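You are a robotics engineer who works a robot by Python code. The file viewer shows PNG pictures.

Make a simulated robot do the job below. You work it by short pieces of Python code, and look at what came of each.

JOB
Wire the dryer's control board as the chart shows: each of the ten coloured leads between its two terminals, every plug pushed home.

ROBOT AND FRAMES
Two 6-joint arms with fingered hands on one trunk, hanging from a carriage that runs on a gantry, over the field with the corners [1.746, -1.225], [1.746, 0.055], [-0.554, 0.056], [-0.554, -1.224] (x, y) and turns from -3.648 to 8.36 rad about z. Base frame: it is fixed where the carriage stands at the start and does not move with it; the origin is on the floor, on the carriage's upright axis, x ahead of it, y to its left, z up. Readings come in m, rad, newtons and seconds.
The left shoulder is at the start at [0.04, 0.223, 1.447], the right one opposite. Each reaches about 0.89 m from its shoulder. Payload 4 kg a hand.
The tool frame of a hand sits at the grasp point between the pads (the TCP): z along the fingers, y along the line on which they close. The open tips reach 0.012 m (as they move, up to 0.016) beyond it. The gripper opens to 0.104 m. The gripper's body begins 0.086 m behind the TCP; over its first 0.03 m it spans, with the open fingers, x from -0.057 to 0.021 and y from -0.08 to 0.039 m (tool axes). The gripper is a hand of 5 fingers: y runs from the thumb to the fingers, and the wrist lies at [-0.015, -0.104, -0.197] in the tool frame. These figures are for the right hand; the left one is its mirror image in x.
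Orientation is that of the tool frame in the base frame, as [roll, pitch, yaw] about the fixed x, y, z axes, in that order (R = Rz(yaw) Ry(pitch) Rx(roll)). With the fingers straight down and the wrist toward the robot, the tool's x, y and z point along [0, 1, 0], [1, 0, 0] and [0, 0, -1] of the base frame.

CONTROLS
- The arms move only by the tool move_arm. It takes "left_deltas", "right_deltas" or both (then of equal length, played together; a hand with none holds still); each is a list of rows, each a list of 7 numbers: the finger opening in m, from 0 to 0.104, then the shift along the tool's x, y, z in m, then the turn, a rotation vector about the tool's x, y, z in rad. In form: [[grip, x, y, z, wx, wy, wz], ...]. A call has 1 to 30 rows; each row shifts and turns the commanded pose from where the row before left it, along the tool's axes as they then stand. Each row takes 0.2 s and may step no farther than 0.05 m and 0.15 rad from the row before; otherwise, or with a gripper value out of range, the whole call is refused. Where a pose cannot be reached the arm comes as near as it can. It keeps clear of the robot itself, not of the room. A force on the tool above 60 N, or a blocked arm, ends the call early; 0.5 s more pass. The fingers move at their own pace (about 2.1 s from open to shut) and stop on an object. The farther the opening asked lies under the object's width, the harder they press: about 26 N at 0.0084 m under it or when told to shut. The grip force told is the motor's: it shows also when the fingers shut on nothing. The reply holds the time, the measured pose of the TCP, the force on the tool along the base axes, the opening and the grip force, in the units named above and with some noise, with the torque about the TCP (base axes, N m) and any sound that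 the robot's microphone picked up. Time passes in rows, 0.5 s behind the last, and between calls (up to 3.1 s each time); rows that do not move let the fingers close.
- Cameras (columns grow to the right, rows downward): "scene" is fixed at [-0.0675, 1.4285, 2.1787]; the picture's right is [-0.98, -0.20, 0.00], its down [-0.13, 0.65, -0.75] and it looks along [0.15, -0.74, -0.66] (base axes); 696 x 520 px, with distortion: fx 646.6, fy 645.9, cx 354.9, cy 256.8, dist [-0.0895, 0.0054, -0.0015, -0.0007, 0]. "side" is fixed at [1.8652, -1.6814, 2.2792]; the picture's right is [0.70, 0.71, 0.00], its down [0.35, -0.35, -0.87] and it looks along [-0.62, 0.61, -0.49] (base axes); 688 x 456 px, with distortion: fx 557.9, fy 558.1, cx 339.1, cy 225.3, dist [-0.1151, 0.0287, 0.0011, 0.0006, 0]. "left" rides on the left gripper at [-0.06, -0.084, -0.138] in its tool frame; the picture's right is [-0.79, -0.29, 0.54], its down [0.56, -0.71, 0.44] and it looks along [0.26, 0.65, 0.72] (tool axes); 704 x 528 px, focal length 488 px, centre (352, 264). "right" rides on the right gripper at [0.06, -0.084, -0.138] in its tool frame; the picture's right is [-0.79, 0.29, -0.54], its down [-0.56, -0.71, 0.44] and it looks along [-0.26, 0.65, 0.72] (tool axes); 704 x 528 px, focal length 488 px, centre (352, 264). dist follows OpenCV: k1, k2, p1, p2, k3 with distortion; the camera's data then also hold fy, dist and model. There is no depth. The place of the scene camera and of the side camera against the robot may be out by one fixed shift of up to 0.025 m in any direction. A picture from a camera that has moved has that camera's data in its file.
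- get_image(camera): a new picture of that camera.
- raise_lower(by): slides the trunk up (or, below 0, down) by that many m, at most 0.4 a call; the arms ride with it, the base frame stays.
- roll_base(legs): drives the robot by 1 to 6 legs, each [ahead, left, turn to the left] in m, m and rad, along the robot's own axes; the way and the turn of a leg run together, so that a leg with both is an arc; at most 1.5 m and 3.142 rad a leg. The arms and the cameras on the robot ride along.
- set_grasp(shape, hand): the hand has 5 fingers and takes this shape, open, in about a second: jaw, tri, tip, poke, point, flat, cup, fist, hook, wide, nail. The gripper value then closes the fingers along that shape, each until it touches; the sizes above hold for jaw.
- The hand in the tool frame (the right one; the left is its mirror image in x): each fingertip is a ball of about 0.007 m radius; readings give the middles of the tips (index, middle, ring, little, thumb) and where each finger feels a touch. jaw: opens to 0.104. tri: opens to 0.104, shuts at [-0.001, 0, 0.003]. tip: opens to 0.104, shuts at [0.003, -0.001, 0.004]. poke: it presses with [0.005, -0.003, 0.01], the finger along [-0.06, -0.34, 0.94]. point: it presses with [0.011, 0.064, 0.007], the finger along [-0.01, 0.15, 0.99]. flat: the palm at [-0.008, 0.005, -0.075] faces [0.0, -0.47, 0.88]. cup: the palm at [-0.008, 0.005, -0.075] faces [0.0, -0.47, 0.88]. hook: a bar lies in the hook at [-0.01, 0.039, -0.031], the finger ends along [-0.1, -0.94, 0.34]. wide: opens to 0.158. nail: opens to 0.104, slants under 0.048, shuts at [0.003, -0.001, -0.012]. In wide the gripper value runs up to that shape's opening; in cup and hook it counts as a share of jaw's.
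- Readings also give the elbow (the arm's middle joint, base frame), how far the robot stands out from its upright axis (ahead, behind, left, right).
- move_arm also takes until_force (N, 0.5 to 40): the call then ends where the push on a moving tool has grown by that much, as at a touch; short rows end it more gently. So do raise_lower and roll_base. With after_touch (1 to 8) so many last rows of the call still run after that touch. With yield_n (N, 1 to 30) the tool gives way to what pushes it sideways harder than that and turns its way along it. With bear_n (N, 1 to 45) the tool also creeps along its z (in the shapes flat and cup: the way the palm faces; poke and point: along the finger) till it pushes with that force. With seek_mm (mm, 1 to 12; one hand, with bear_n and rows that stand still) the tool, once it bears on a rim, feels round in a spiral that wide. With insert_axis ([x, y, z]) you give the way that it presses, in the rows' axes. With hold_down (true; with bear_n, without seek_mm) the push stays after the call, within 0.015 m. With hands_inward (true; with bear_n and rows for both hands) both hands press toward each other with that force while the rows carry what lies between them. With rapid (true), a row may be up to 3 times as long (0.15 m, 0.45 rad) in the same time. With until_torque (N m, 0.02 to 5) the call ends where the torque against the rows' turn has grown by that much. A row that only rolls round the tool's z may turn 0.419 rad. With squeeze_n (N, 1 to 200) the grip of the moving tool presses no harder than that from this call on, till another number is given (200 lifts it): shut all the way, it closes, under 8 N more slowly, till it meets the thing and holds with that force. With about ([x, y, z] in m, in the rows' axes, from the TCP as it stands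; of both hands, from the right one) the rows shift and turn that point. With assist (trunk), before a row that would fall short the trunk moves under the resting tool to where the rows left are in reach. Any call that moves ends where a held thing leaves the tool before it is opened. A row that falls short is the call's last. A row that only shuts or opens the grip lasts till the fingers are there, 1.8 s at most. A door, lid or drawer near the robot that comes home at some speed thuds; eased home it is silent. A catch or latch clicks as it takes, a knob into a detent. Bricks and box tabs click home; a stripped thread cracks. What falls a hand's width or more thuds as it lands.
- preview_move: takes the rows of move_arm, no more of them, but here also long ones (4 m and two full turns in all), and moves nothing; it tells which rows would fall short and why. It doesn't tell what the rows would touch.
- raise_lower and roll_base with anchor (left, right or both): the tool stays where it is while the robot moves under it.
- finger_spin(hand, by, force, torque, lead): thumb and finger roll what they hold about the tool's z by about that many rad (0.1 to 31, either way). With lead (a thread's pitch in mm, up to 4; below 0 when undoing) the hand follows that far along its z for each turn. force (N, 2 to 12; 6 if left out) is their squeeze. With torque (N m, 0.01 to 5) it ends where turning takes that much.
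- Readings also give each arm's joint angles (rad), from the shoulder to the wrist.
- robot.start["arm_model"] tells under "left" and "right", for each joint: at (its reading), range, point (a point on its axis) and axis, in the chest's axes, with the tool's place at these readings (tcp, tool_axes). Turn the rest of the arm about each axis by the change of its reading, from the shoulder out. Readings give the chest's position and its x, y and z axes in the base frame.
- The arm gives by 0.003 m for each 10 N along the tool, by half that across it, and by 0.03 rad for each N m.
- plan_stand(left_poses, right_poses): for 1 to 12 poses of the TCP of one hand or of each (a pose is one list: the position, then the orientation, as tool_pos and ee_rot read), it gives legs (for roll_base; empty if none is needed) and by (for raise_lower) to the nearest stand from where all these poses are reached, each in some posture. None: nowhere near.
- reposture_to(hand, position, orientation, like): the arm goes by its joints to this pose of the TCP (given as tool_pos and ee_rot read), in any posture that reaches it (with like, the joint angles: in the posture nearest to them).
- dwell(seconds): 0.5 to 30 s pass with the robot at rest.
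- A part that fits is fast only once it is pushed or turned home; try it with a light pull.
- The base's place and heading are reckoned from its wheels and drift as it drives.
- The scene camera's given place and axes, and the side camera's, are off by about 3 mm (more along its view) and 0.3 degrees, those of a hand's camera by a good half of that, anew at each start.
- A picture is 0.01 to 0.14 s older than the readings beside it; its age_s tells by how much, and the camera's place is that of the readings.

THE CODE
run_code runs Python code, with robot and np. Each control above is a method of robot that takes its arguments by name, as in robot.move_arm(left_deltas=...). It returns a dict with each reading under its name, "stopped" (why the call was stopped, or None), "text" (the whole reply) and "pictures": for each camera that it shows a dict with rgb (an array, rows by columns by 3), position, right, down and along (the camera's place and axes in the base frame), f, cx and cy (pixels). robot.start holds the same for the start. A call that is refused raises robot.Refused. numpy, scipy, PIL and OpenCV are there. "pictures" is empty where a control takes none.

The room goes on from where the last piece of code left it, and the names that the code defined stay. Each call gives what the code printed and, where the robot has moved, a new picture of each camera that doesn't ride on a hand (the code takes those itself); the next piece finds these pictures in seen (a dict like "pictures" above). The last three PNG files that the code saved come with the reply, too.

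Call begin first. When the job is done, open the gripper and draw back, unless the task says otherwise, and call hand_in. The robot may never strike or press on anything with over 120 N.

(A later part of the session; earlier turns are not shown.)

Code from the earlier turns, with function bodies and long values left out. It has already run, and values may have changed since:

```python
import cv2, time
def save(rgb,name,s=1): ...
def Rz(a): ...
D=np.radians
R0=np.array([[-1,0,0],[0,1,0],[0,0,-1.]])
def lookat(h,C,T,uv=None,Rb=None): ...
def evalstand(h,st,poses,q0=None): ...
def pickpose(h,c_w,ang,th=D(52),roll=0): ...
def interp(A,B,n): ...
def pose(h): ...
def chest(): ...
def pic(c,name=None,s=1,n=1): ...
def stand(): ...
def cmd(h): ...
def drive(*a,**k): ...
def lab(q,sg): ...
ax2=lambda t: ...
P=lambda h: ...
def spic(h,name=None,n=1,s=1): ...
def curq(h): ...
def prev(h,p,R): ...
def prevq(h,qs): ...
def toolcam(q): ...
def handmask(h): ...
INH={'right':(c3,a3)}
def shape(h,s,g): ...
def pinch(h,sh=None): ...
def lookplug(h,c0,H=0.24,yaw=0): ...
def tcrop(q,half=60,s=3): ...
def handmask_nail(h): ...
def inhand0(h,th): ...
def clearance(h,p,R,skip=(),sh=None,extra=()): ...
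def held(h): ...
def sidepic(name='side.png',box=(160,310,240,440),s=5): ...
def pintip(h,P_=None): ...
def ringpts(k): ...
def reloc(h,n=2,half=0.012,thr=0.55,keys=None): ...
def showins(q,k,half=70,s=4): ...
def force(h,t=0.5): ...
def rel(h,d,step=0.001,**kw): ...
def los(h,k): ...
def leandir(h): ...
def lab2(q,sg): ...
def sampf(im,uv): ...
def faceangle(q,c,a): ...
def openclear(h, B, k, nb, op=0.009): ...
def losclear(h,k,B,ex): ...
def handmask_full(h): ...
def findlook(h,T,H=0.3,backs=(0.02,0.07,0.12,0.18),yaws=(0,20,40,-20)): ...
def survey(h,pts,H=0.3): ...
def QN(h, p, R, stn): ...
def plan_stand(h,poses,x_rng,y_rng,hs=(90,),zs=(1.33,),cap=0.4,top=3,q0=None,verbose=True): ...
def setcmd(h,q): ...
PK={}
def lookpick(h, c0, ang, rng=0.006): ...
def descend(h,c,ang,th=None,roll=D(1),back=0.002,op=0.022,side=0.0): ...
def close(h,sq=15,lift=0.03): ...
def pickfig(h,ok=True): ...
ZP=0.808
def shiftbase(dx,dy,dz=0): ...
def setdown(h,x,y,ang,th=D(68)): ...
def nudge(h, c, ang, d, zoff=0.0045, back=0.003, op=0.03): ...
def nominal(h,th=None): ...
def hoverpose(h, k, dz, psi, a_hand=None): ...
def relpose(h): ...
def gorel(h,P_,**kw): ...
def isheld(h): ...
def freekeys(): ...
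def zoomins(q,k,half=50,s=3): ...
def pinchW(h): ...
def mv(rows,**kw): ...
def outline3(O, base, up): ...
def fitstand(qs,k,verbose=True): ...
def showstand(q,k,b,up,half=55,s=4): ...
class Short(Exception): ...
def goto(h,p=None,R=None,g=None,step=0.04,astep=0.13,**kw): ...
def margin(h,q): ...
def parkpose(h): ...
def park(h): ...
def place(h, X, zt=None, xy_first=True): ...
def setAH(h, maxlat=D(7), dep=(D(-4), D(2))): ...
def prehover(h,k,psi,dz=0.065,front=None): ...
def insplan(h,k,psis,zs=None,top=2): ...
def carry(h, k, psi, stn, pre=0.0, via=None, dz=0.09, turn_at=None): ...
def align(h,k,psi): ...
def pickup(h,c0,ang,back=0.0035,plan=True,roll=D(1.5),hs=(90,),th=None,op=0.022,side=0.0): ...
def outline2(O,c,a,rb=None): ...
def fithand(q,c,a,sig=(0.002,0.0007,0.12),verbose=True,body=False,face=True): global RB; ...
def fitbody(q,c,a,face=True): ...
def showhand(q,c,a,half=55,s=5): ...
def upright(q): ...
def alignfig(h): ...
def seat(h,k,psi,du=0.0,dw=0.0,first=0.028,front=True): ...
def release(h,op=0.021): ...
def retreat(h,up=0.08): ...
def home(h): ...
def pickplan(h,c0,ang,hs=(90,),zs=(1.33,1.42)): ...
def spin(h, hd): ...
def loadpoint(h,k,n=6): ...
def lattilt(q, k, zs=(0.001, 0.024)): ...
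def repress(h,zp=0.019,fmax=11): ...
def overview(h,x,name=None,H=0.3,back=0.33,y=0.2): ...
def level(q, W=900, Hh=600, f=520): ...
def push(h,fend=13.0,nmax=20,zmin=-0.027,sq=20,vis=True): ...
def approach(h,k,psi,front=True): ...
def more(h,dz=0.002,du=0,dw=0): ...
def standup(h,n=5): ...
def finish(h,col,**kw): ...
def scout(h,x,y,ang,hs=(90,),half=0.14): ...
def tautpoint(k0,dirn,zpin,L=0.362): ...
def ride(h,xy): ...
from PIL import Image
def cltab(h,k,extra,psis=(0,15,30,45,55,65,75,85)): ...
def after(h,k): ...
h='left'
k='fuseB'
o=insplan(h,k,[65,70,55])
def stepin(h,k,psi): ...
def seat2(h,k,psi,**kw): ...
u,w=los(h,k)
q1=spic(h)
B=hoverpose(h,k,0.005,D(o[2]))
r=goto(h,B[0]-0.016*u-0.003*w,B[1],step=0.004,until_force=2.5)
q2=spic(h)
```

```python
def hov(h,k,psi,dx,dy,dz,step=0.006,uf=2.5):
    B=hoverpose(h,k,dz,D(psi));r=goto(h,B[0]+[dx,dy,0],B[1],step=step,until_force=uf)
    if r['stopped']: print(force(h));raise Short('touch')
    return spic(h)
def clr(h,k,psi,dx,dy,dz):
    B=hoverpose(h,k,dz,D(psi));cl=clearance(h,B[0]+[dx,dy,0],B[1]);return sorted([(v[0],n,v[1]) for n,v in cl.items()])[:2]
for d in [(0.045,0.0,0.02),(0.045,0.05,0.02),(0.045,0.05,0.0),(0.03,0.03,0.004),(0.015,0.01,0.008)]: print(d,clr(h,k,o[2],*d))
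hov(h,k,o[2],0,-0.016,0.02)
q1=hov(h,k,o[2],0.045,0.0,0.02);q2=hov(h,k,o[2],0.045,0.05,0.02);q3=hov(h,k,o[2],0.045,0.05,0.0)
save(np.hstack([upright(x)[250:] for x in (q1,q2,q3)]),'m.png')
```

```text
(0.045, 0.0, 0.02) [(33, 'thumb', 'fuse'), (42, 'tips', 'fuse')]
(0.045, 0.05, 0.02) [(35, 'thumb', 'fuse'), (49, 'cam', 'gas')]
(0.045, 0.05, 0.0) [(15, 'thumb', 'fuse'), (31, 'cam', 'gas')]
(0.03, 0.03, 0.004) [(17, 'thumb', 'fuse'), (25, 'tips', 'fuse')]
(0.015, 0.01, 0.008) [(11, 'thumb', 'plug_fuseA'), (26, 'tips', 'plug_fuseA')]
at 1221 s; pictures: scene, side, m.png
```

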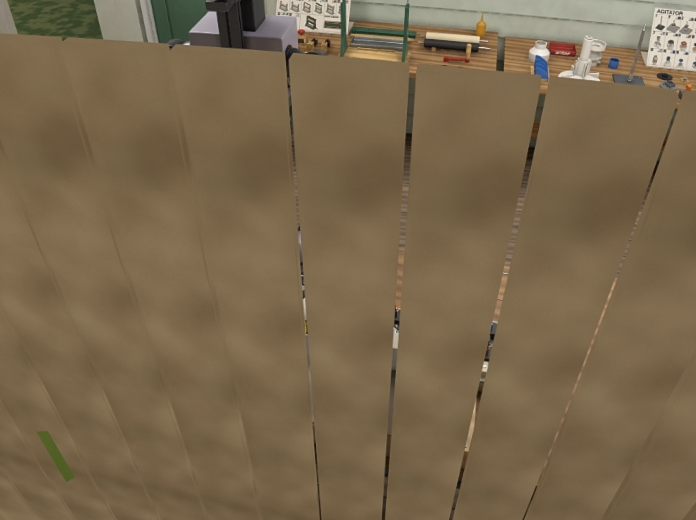

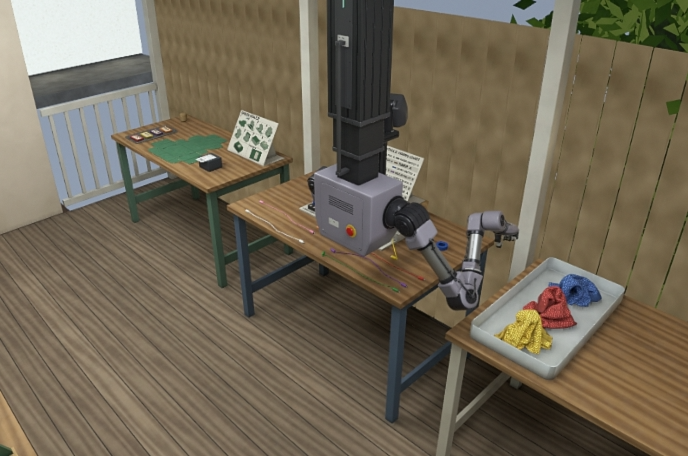

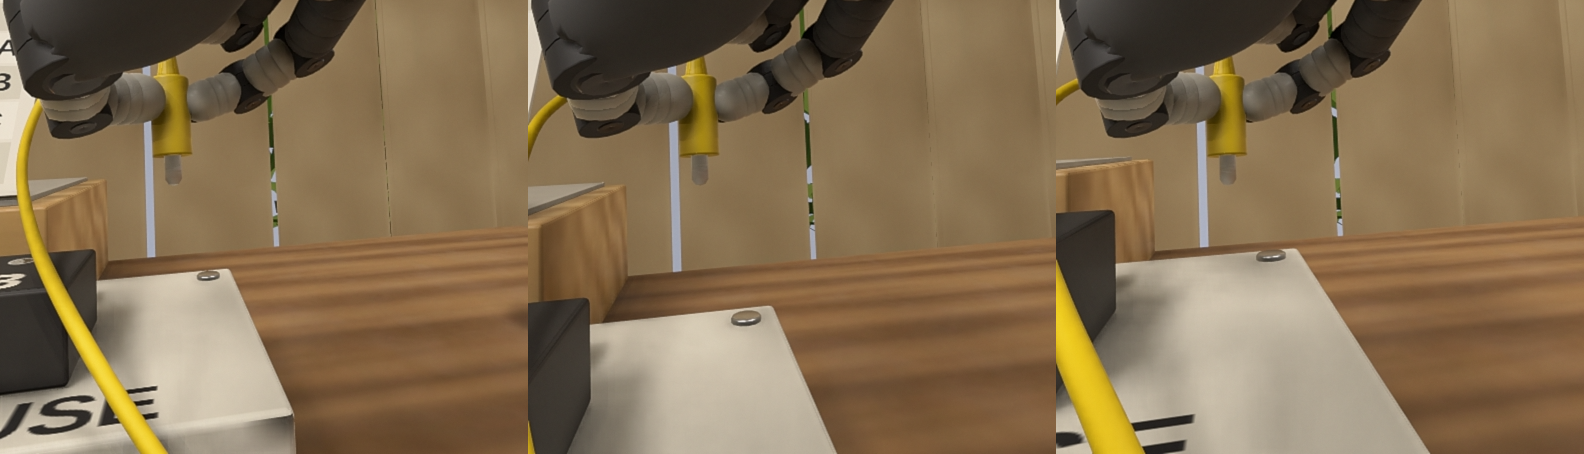

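```python
q1=hov(h,k,o[2],0.06,0.05,0.10,step=0.012)
q2=hov(h,k,o[2],0.075,0.065,0.10,step=0.012)
q3=hov(h,k,o[2],0.075,0.065,0.0,step=0.01)
q4=hov(h,k,o[2],0.035,0.03,0.006)
save(np.hstack([cv2.resize(upright(x),(396,528),interpolation=cv2.INTER_AREA) for x in (q1,q2,q3,q4)]),'m.png')
```

```text
at 1238 s; pictures: scene, side, m.png
```

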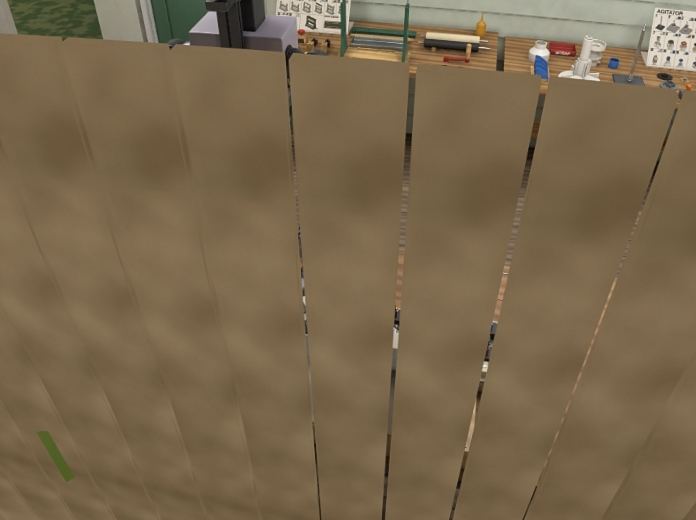

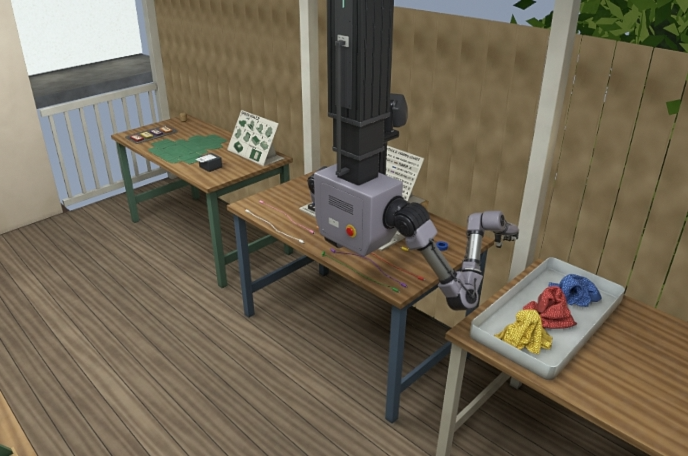

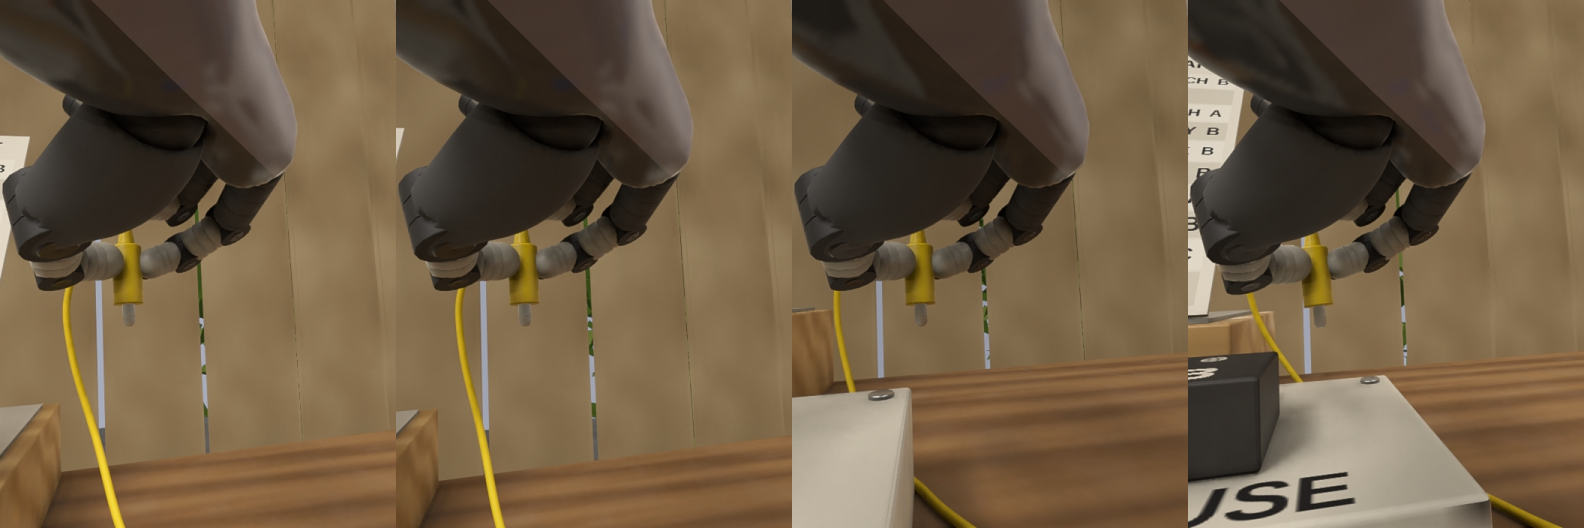

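```python
print(force(h),held(h))
q1=hov(h,k,o[2],0.045,0.045,0.03,step=0.006);print(force(h))
q2=hov(h,k,o[2],0.045,0.04,0.06,step=0.006);print(force(h))
qr=pic('right')
save(np.hstack([cv2.resize(upright(x),(396,528),interpolation=cv2.INTER_AREA) for x in (q1,q2)]+[qr['rgb']]),'m.png')
```

```text
[-0.21 -0.13 -0.18] 0.0208
[ 0.02  0.2  -0.37]
[-0.12  0.06 -0.21]
at 1244 s; pictures: scene, side, m.png
```

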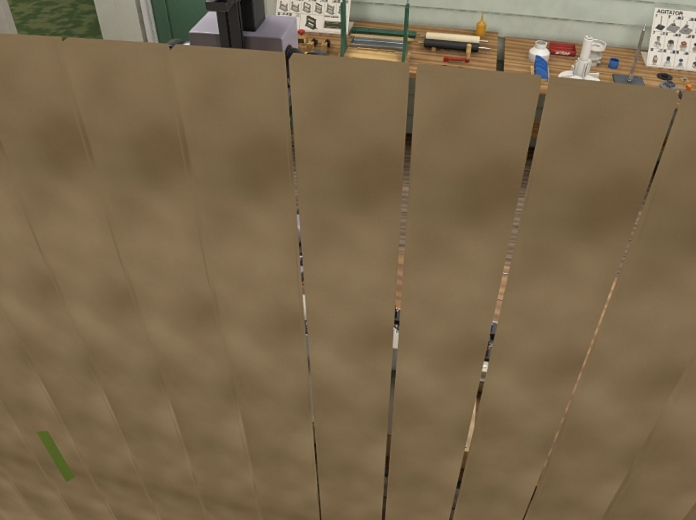

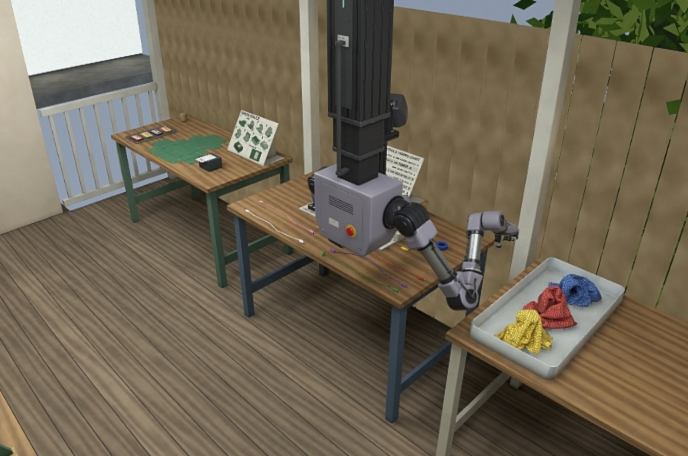

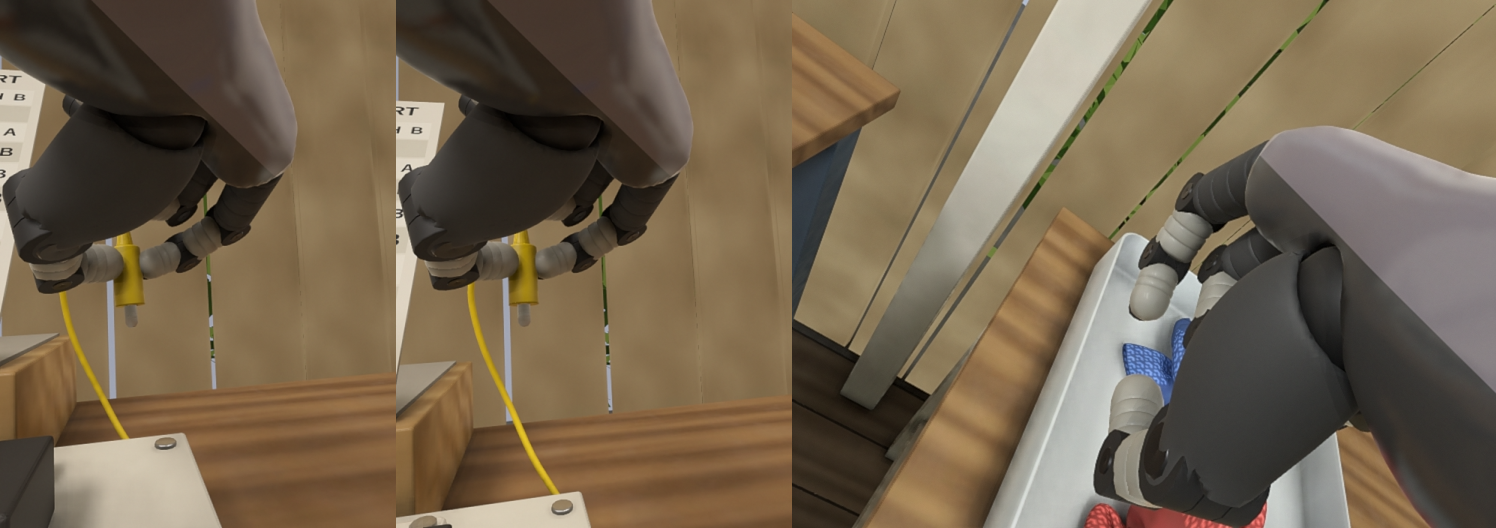

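```python
print(pose('right')[0],pose('left')[0],stand())
T=np.array([0.42,0.24,0.83]);best=None
for C in [np.array([0.75,0.05,1.1]),np.array([0.8,0.0,1.1]),np.array([0.72,0.1,1.15])]:
    for yw in (0,20,40):
        B=lookat('right',C,T,uv=(150,200),Rb=Rz(D(yw))@R0);m,Q,ze=evalstand('right',stand(),interp(cmd('right'),B,4)[1:],curq('right'))
        print(C,yw,round(m,2),B[0].round(2))
        if best is None or m>best[0]: best=(m,B)
print(best[1][0])
goto('right',*best[1],until_force=5);qr=spic('right');save(level(qr),'m.png')
```

```text
[0.9721 0.1507 1.0925] [0.3299 0.3411 0.9523] [ 0.6193 -0.3532  1.583   1.3299]
[0.75 0.05 1.1 ] 0 0.0 [0.7  0.14 0.96]
[0.75 0.05 1.1 ] 20 -0.01 [0.7  0.15 0.97]
[0.75 0.05 1.1 ] 40 -0.04 [0.7  0.17 0.99]
[0.8 0.  1.1] 0 0.19 [0.74 0.1  0.97]
[0.8 0.  1.1] 20 0.19 [0.75 0.11 0.98]
[0.8 0.  1.1] 40 0.18 [0.74 0.13 1.  ]
[0.72 0.1  1.15] 0 -0.1 [0.68 0.16 0.99]
[0.72 0.1  1.15] 20 -0.11 [0.68 0.18 1.  ]
[0.72 0.1  1.15] 40 -0.13 [0.67 0.2  1.02]
[0.7454 0.1126 0.9815]
at 1256 s; pictures: scene, side, m.png
```

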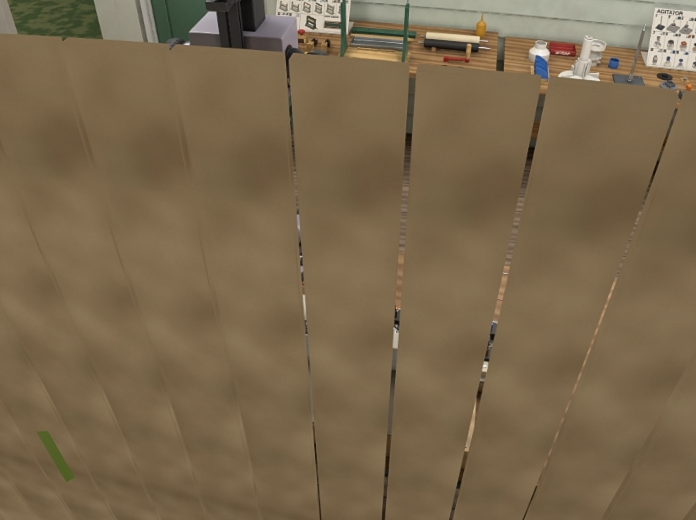

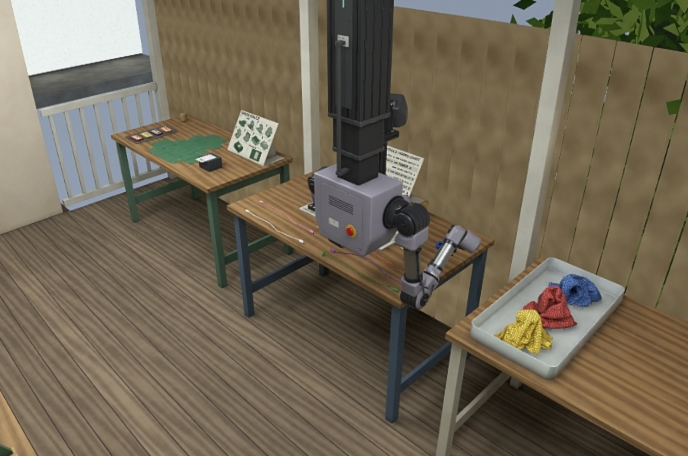

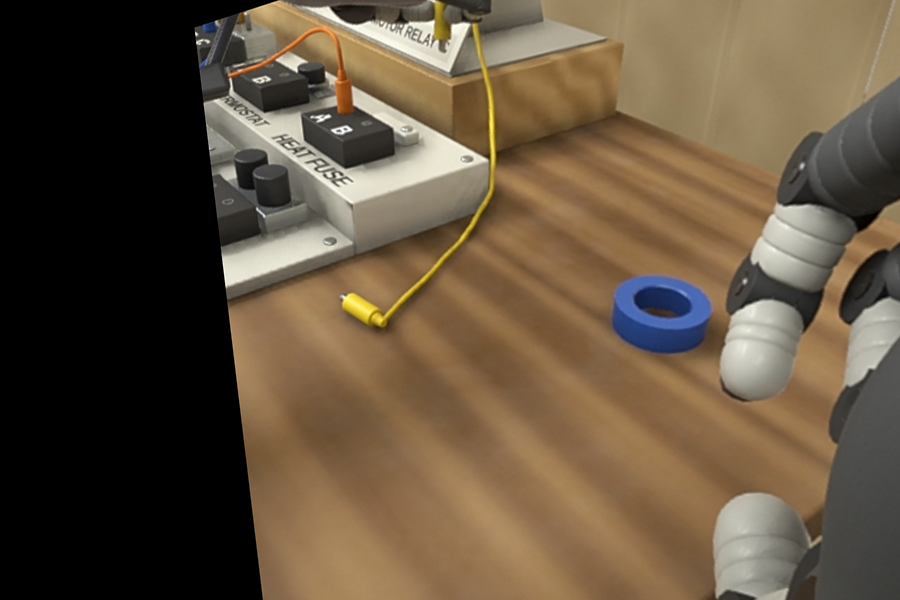

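```python
ims=[]
for d in [(0.045,0.04,0.085),(0.04,0.025,0.085),(0.04,0.025,0.03),(0.015,0.008,0.02)]:
    q=hov(h,k,o[2],*d,step=0.008);ims.append((level(spic('right'))[0:400,190:590],cv2.resize(upright(q),(400,533))[133:]))
save(np.vstack([np.hstack([a for a,b in ims]),np.hstack([b for a,b in ims])]),'m.png')
```

```text
at 1267 s; pictures: scene, side, m.png
```

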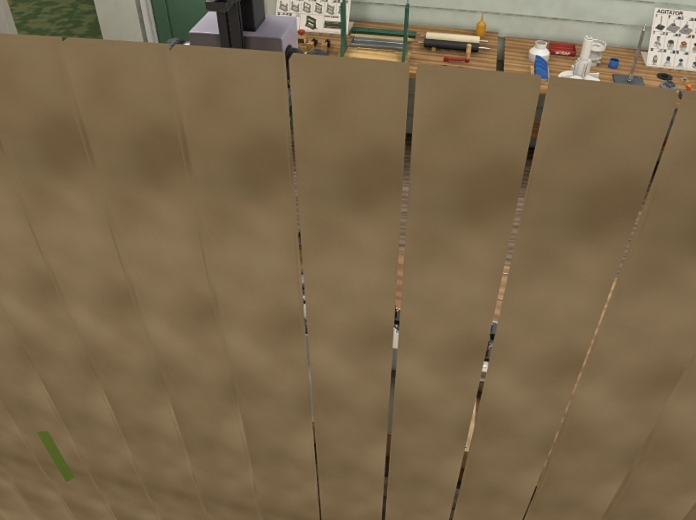

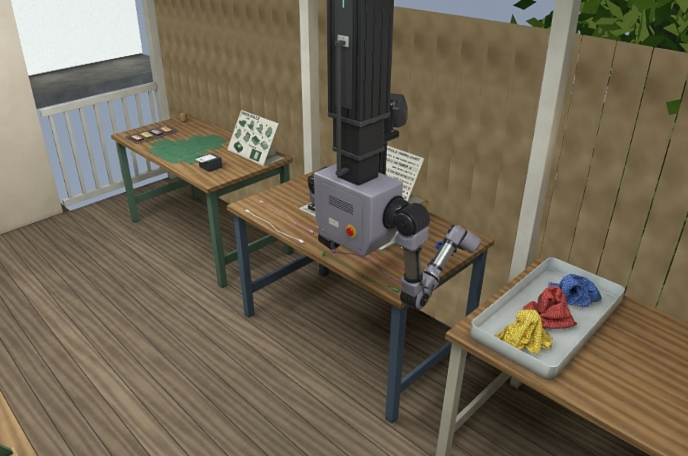

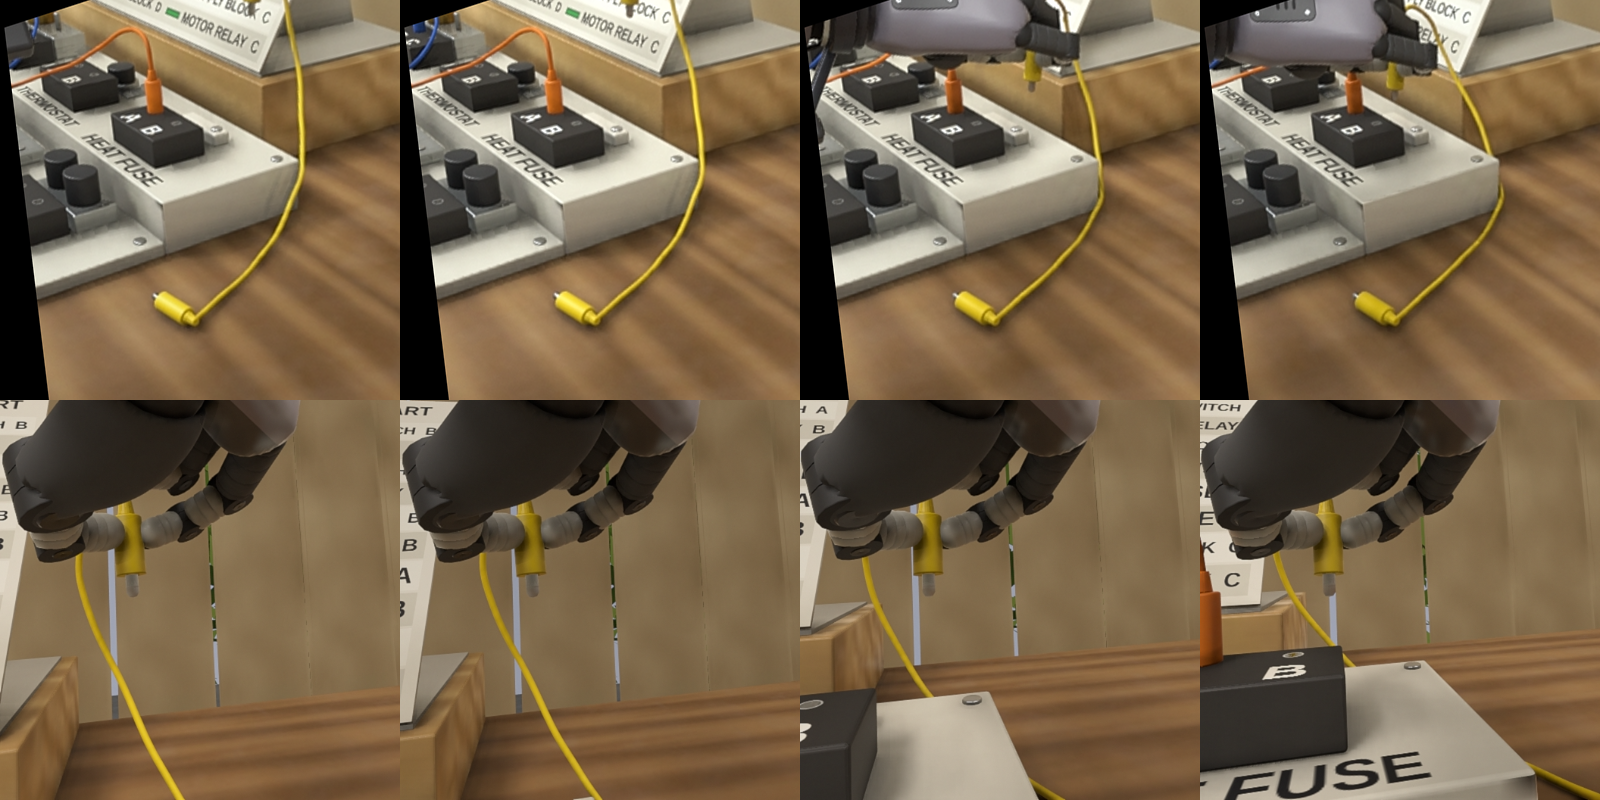

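```python
hov(h,k,o[2],0,0,0.026);q=reloc(h,keys=freekeys());INH[h]=fithand(q,*INH[h]);setAH(h)
seat2(h,k,o[2])
```

```text
register ['fuseB'] corr mm/mrad [-1.7  0.2  0.1  0. ] maxres 0.0
  reloc vs cmd mm [0.6 1.9 0.1] [5. 5. 4.]
  inhand ang [-5.2  2.9] score 2.73 face 6.7 rb 6.2 c [-5.7 -4.2 -7.9] a [-0.898 -0.306  0.317]
  lean in hand lat,depth [0.8 9.9]
  clearance [(4, 'thumb', 'fuse'), (8, 'tips', 'fuse'), (15, 'index', 'fuse'), (20, 'cam', 'gas')]
register: no rings
  inhand ang [ 1.1 -1.1] score 2.89 face 6.4 rb 6.13 c [-5.8 -4.1 -7.8] a [-0.886 -0.324  0.333]
  seat force u,w,z [0.2 0.4 2.2] F0 [ 0.06  0.2  -0.04] tilt u,w deg [-7.1  1.3] slip -0.4 tip [ 0.  1. -2.]
at 1274 s; pictures: scene, side, m.png
```

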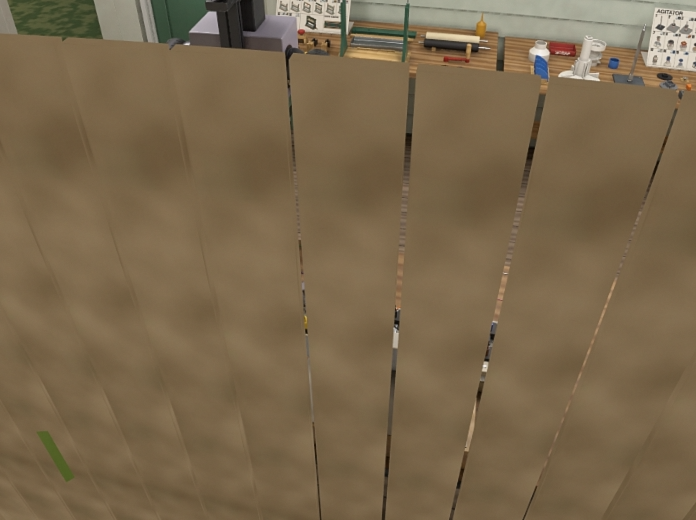

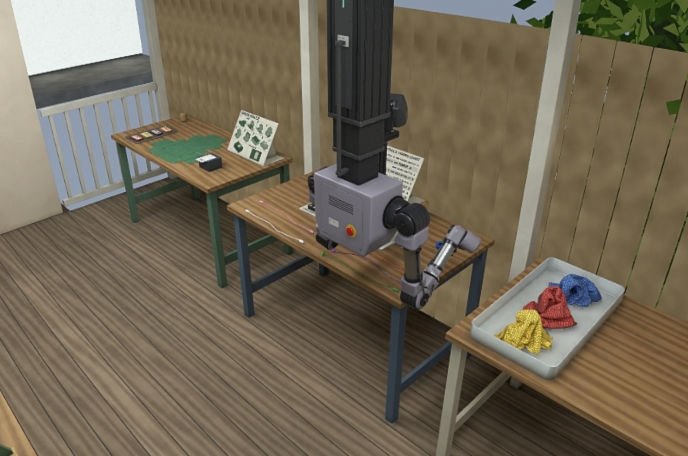

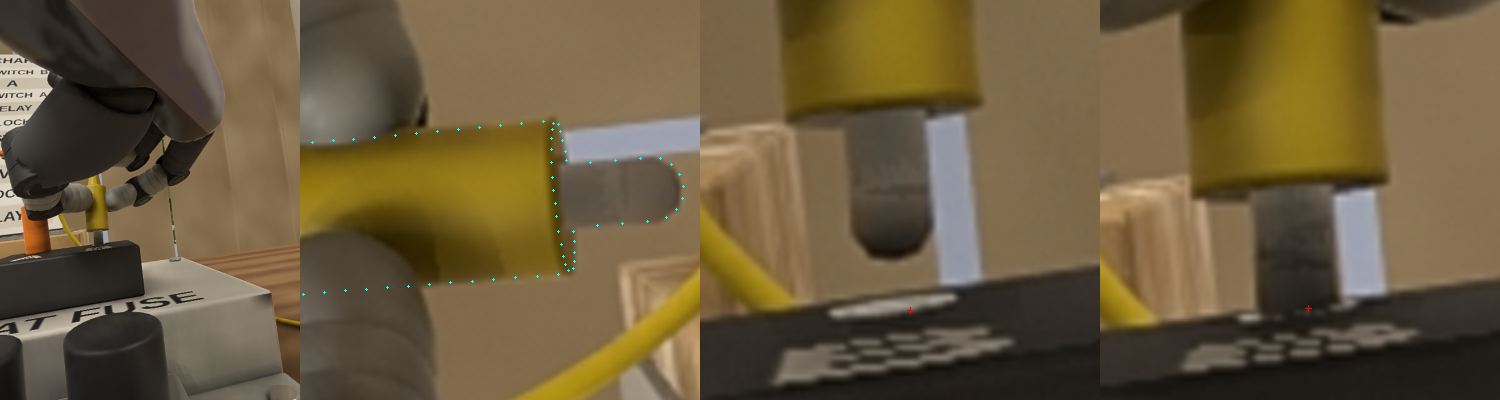

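```python
finish(h,'yellow')
```

```text
standup t(-6,1) F(0.3,-0.1,1.5) | t(-4,2) F(0.9,-0.1,2.1) | t(-3,0) F(0.7,-0.1,2.2) | t(-1,1) F(1.1,-0.3,3.0)
d2.4 F(1,-1,5.4) t(-1,1) | d3.2 F(1,-1,5.5) t(-1,1) | d3.0 F(1,-0,6.0) t(0,1) | d4.1 F(1,-1,8.3) t(0,1) | d4.1 F(1,-1,9.8) t(-0,-0) | d5.1 F(0,-1,12.1) t(2,0) | d7.6 F(1,-1,8.9) t(0,-0) | d8.9 F(1,-1,10.4) t(0,0) | d9.1 F(-1,-1,13.2) t(0,-0)
  side lean -1.0
at 1295 s; pictures: scene, side, m.png
```

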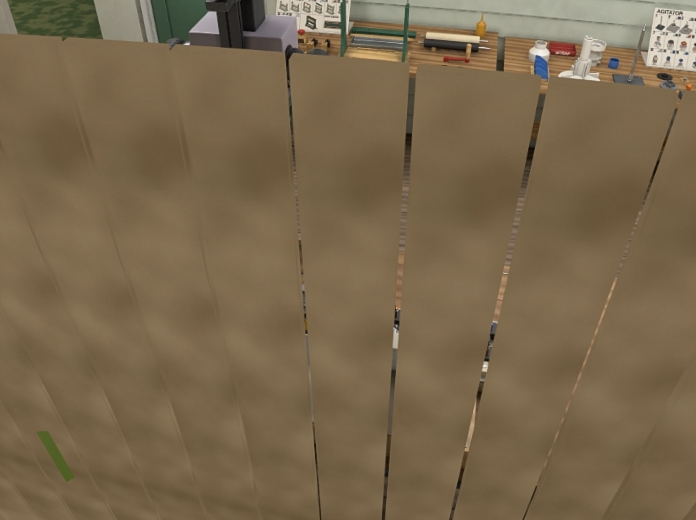

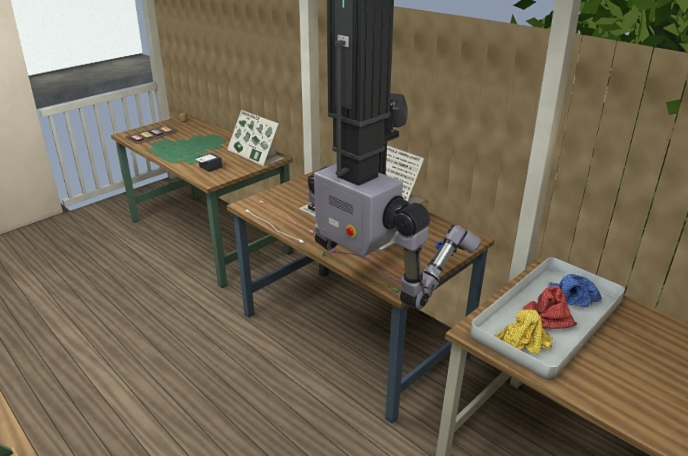

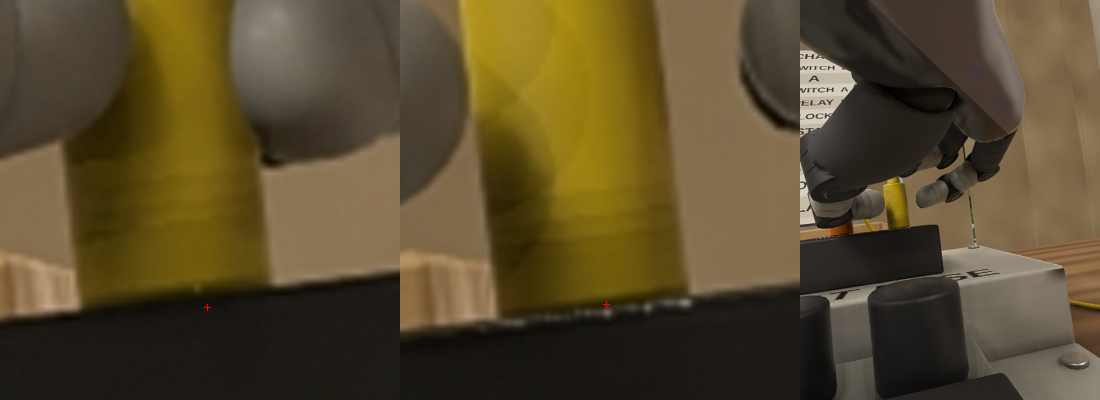

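```python
after(h,k)
park('right')
scout('right',0.42,0.19,D(178))
```

```text
fuseB base mm [-0.6 -0.1  0.8] lean x,y deg [-2.   3.7] 3.49
  stand [ 0.04 -0.41  1.57  1.33] margin 0.51 q [ 0.41  0.34  0.    1.07  0.72 -0.9   0.14]
  stand [ 0.11 -0.34  1.57  1.33] margin 0.43 q [ 0.11  0.26  0.    1.51  0.53 -0.96  0.36]
at 1320 s; pictures: scene, side, a.png, m.png
```

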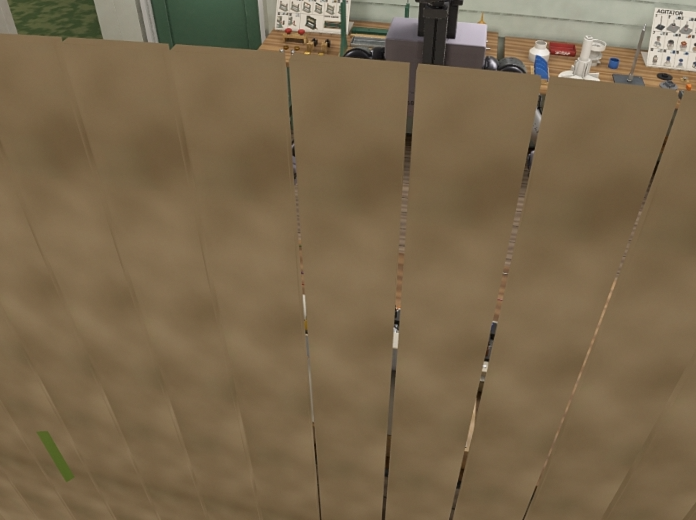

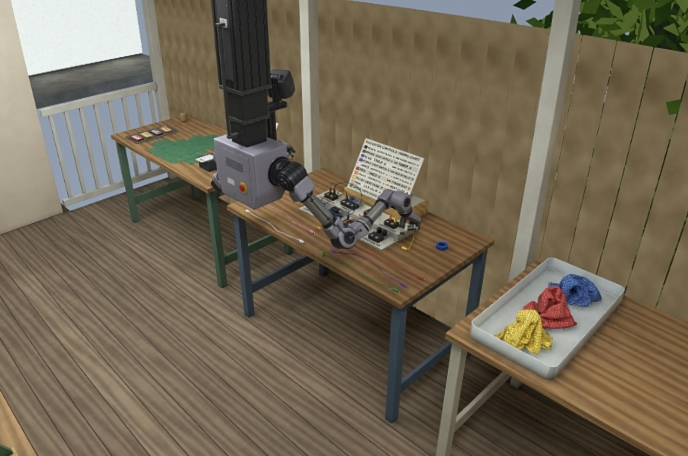

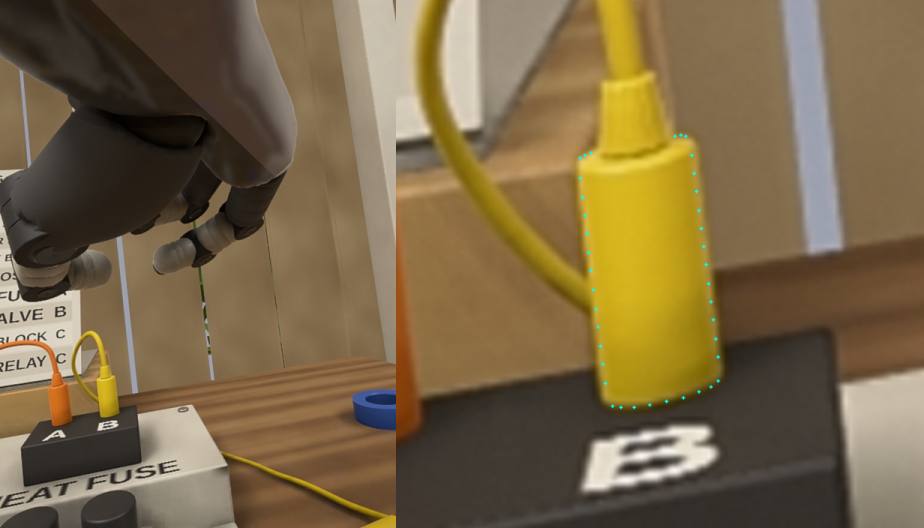

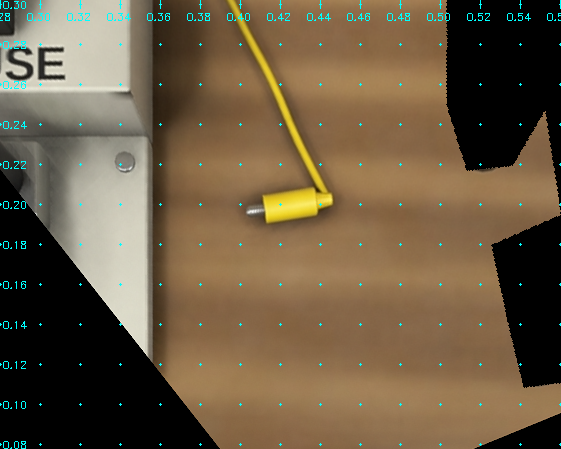

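```python
h='right'
A=pickpose(h,np.array([0.427,0.2,ZP]),D(188),th=D(65));cl=clearance(h,*A);print(cl)
pickup(h,(0.425,0.1997),D(188),plan=False,th=D(65),op=0.020,back=0.003)
```

```text
{'tips': (-2, 'table'), 'index': (3, 'table'), 'thumb': (5, 'table'), 'curl': (2, 'table'), 'palm': (40, 'table'), 'cam': (144, 'table'), 'wrist': (79, 'table'), 'stalk': (135, 'table')}
plug [0.4255 0.2014 0.808 ] 188.5 7.7
STOPPED: stopped in row 9 (right hand): the force on the tool changed by as much as was asked; the commanded pose now lies on the row's line, as far along as the tool got
  F [1.0, 0.8, 0.3] w 0.0198 gf 0.0 tips [0.0068, 0.0165, -0.0123] [0.0003, -0.0179, -0.014] [('right_touch', [None, None, None, None, [-0.0043, -0.0113, -0.0064]])]
  tips z 0.8085 0.8093
  F [-0.4, -0.6, 3.2] w 0.0072 gf 14.8 tips [0.0075, 0.0079, -0.0135] [-0.0004, -0.0124, -0.0133] [('right_touch', [[0.005, 0.0043, -0.0123], None, None, None, [0.0004, -0.0078, -0.0104]])]
  F [-0.3, -0.1, -0.1] w 0.0067 gf 6.5 tips [0.0067, 0.0079, -0.0117] [-0.0003, -0.0125, -0.0132] [('right_touch', [[0.0054, 0.0041, -0.0115], None, None, None, [0.0012, -0.0077, -0.0108]])]
  inhand ang [ 0.5 -3.6] score 3.21 face 2.7 rb 6.3 c [ 5.9 -3.3 -9.4] a [ 0.86  -0.302  0.412]
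at 1335 s; pictures: scene, side, m.png
```

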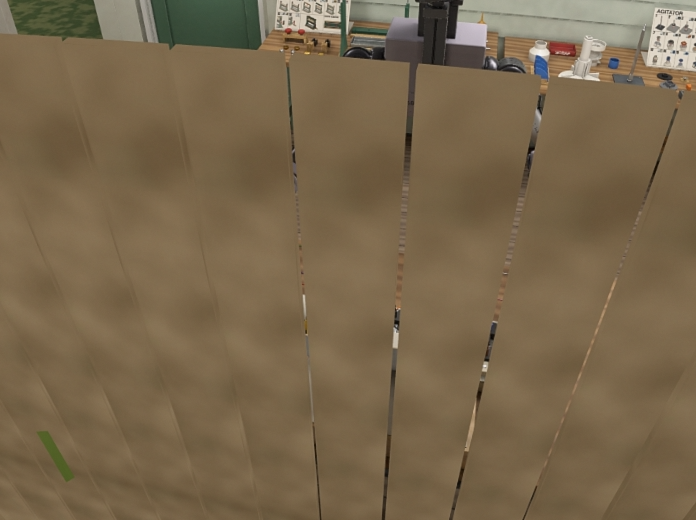

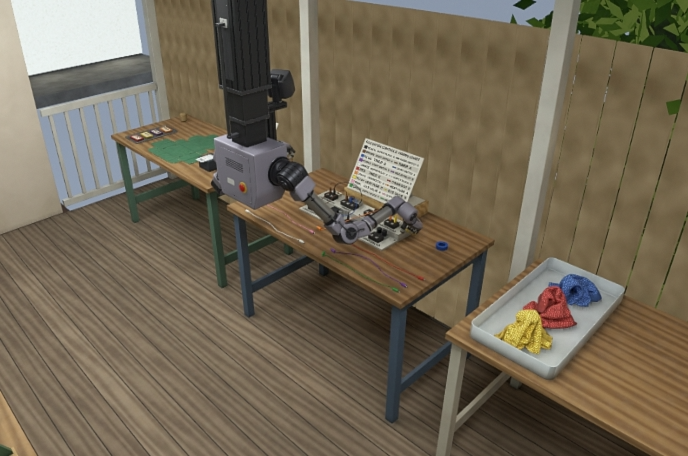

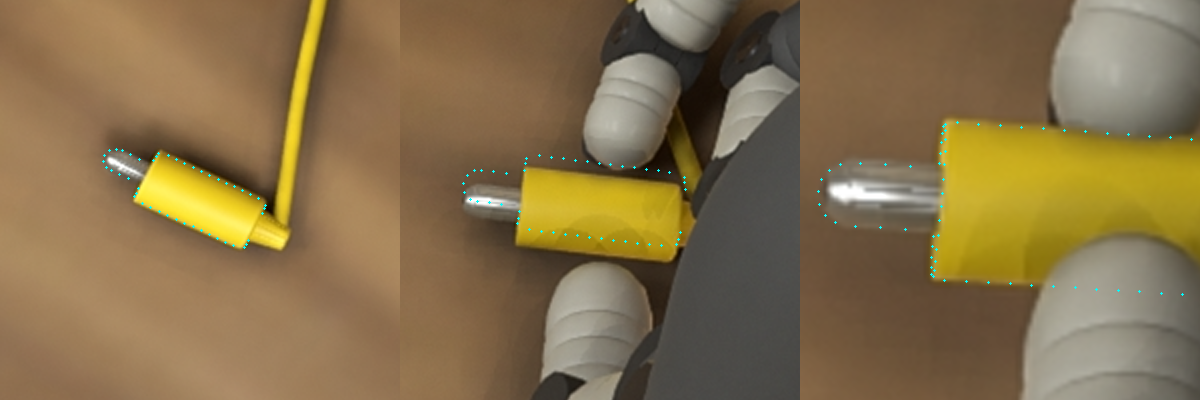

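```python
k='gasB';o=insplan(h,k,[65,70,55])
def turnat(h,k,psi,stn,xy,dz=0.09):
    H=prehover(h,k,D(psi),dz);c2=np.array([stn[0],stn[1],stn[3]]);Rc=Rz(stn[2]);Hr=(Rc.T@(H[0]-c2),Rc.T@H[1])
    s0=stand();s1=np.array(stn);off=H[0][:2]-s1[:2]
    c,Rc0=chest();mid=np.array(xy)-off
    print('stand for turn',mid,'hand then at',cmd(h)[0][:2]+mid-s0[:2])
    return Hr,mid
Hr,mid=turnat(h,k,o[2],o[3],(0.41,0.22),0.12)
```

```text
psi 65 stand [-0.1  -0.53  1.57  1.33] margin 0.4 q [ 0.51  0.33  0.    0.88  1.63 -0.45 -2.49]
  psi 70 stand [-0.1  -0.47  1.57  1.33] margin 0.39 q [ 0.28  0.4   0.    1.2   1.59 -0.49 -2.34]
stand for turn [ 0.0178 -0.4229] hand then at [0.3974 0.1903]
at 1335 s; pictures: none, as the robot has not moved
```

```python
drive(mid[0],mid[1],np.pi/2)
gorel(h,Hr,step=0.02,astep=0.09);print(pose(h)[0],isheld(h),force(h))
q=spic(h);a=robot.get_image(camera='side')['pictures']['side']['rgb']
save(np.hstack([upright(q),cv2.resize(np.ascontiguousarray(a[170:280,340:460]),(768,704),interpolation=cv2.INTER_CUBIC)]),'m.png')
```

```text
[0.4026 0.223  0.9798] True [-0.22  0.24 -0.05]
at 1342 s; pictures: scene, side, m.png
```

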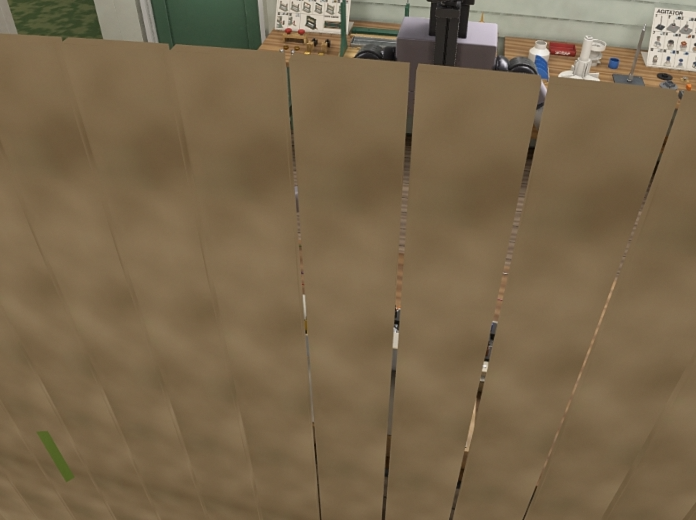

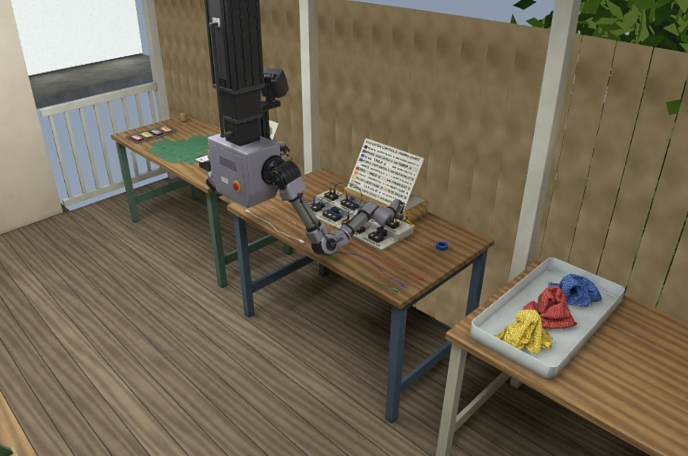

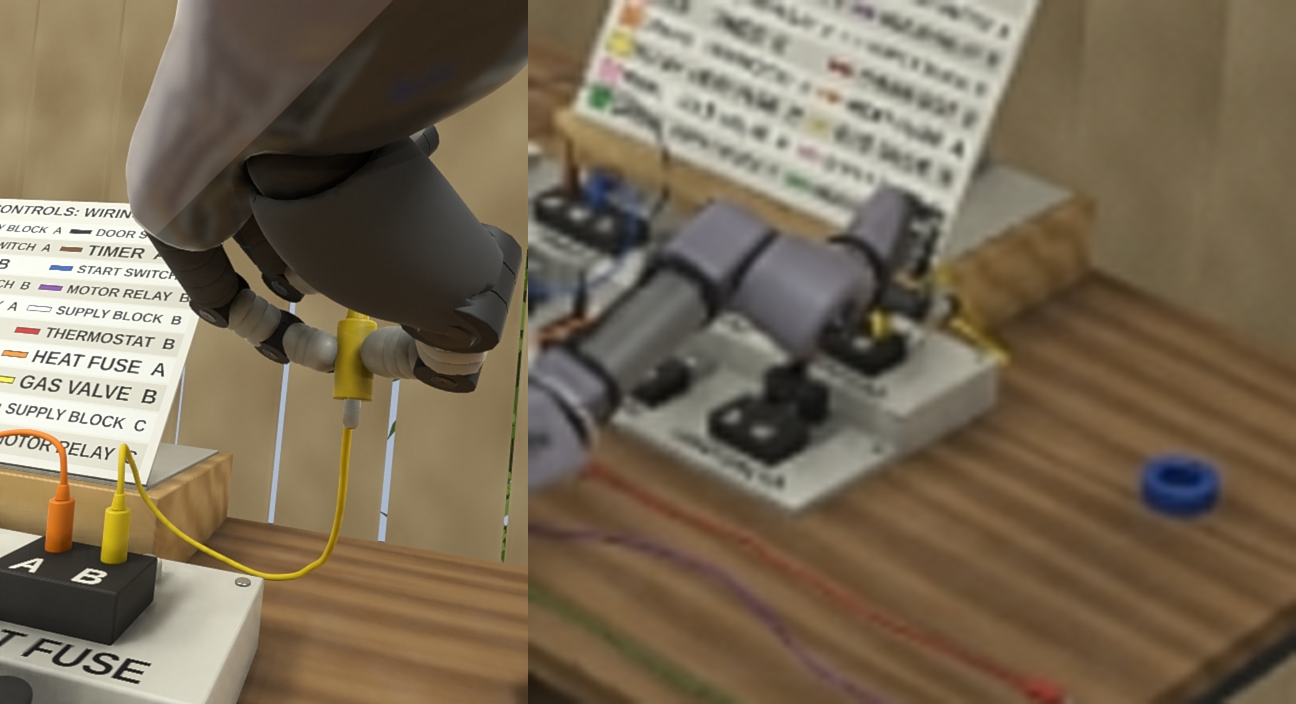

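```python
shiftbase(-0.02,-0.06);print(force(h),isheld(h))
drive(*o[3]);print(force(h),isheld(h))
align(h,k,o[2]);stepin(h,k,o[2])
```

```text
[ 0.19 -0.31 -0.18] True
[ 0.09  0.02 -0.02] True
register ['gasA', 'gasB', 'supC', 'supD'] corr mm/mrad [ 1.  -2.9  0.8 -0.8] maxres 0.07
  reloc vs cmd mm [-1.8 -0.2  0.1] [ 1.  2. -0.]
  inhand ang [ 0.4 -0.8] score 3.13 face 3.2 rb 5.99 c [ 5.7 -3.1 -9.3] a [ 0.858 -0.316  0.405]
  lean in hand lat,depth [2.4 5.3]
None [ 0.17 -0.19 -0.2 ]
register ['gasA', 'gasB'] corr mm/mrad [-0.8  0.8 -0.6  0.1] maxres 0.05
  reloc vs cmd mm [ 2.3 -0.7 -0.3] [3. 2. 5.]
at 1357 s; pictures: scene, side, m.png
```

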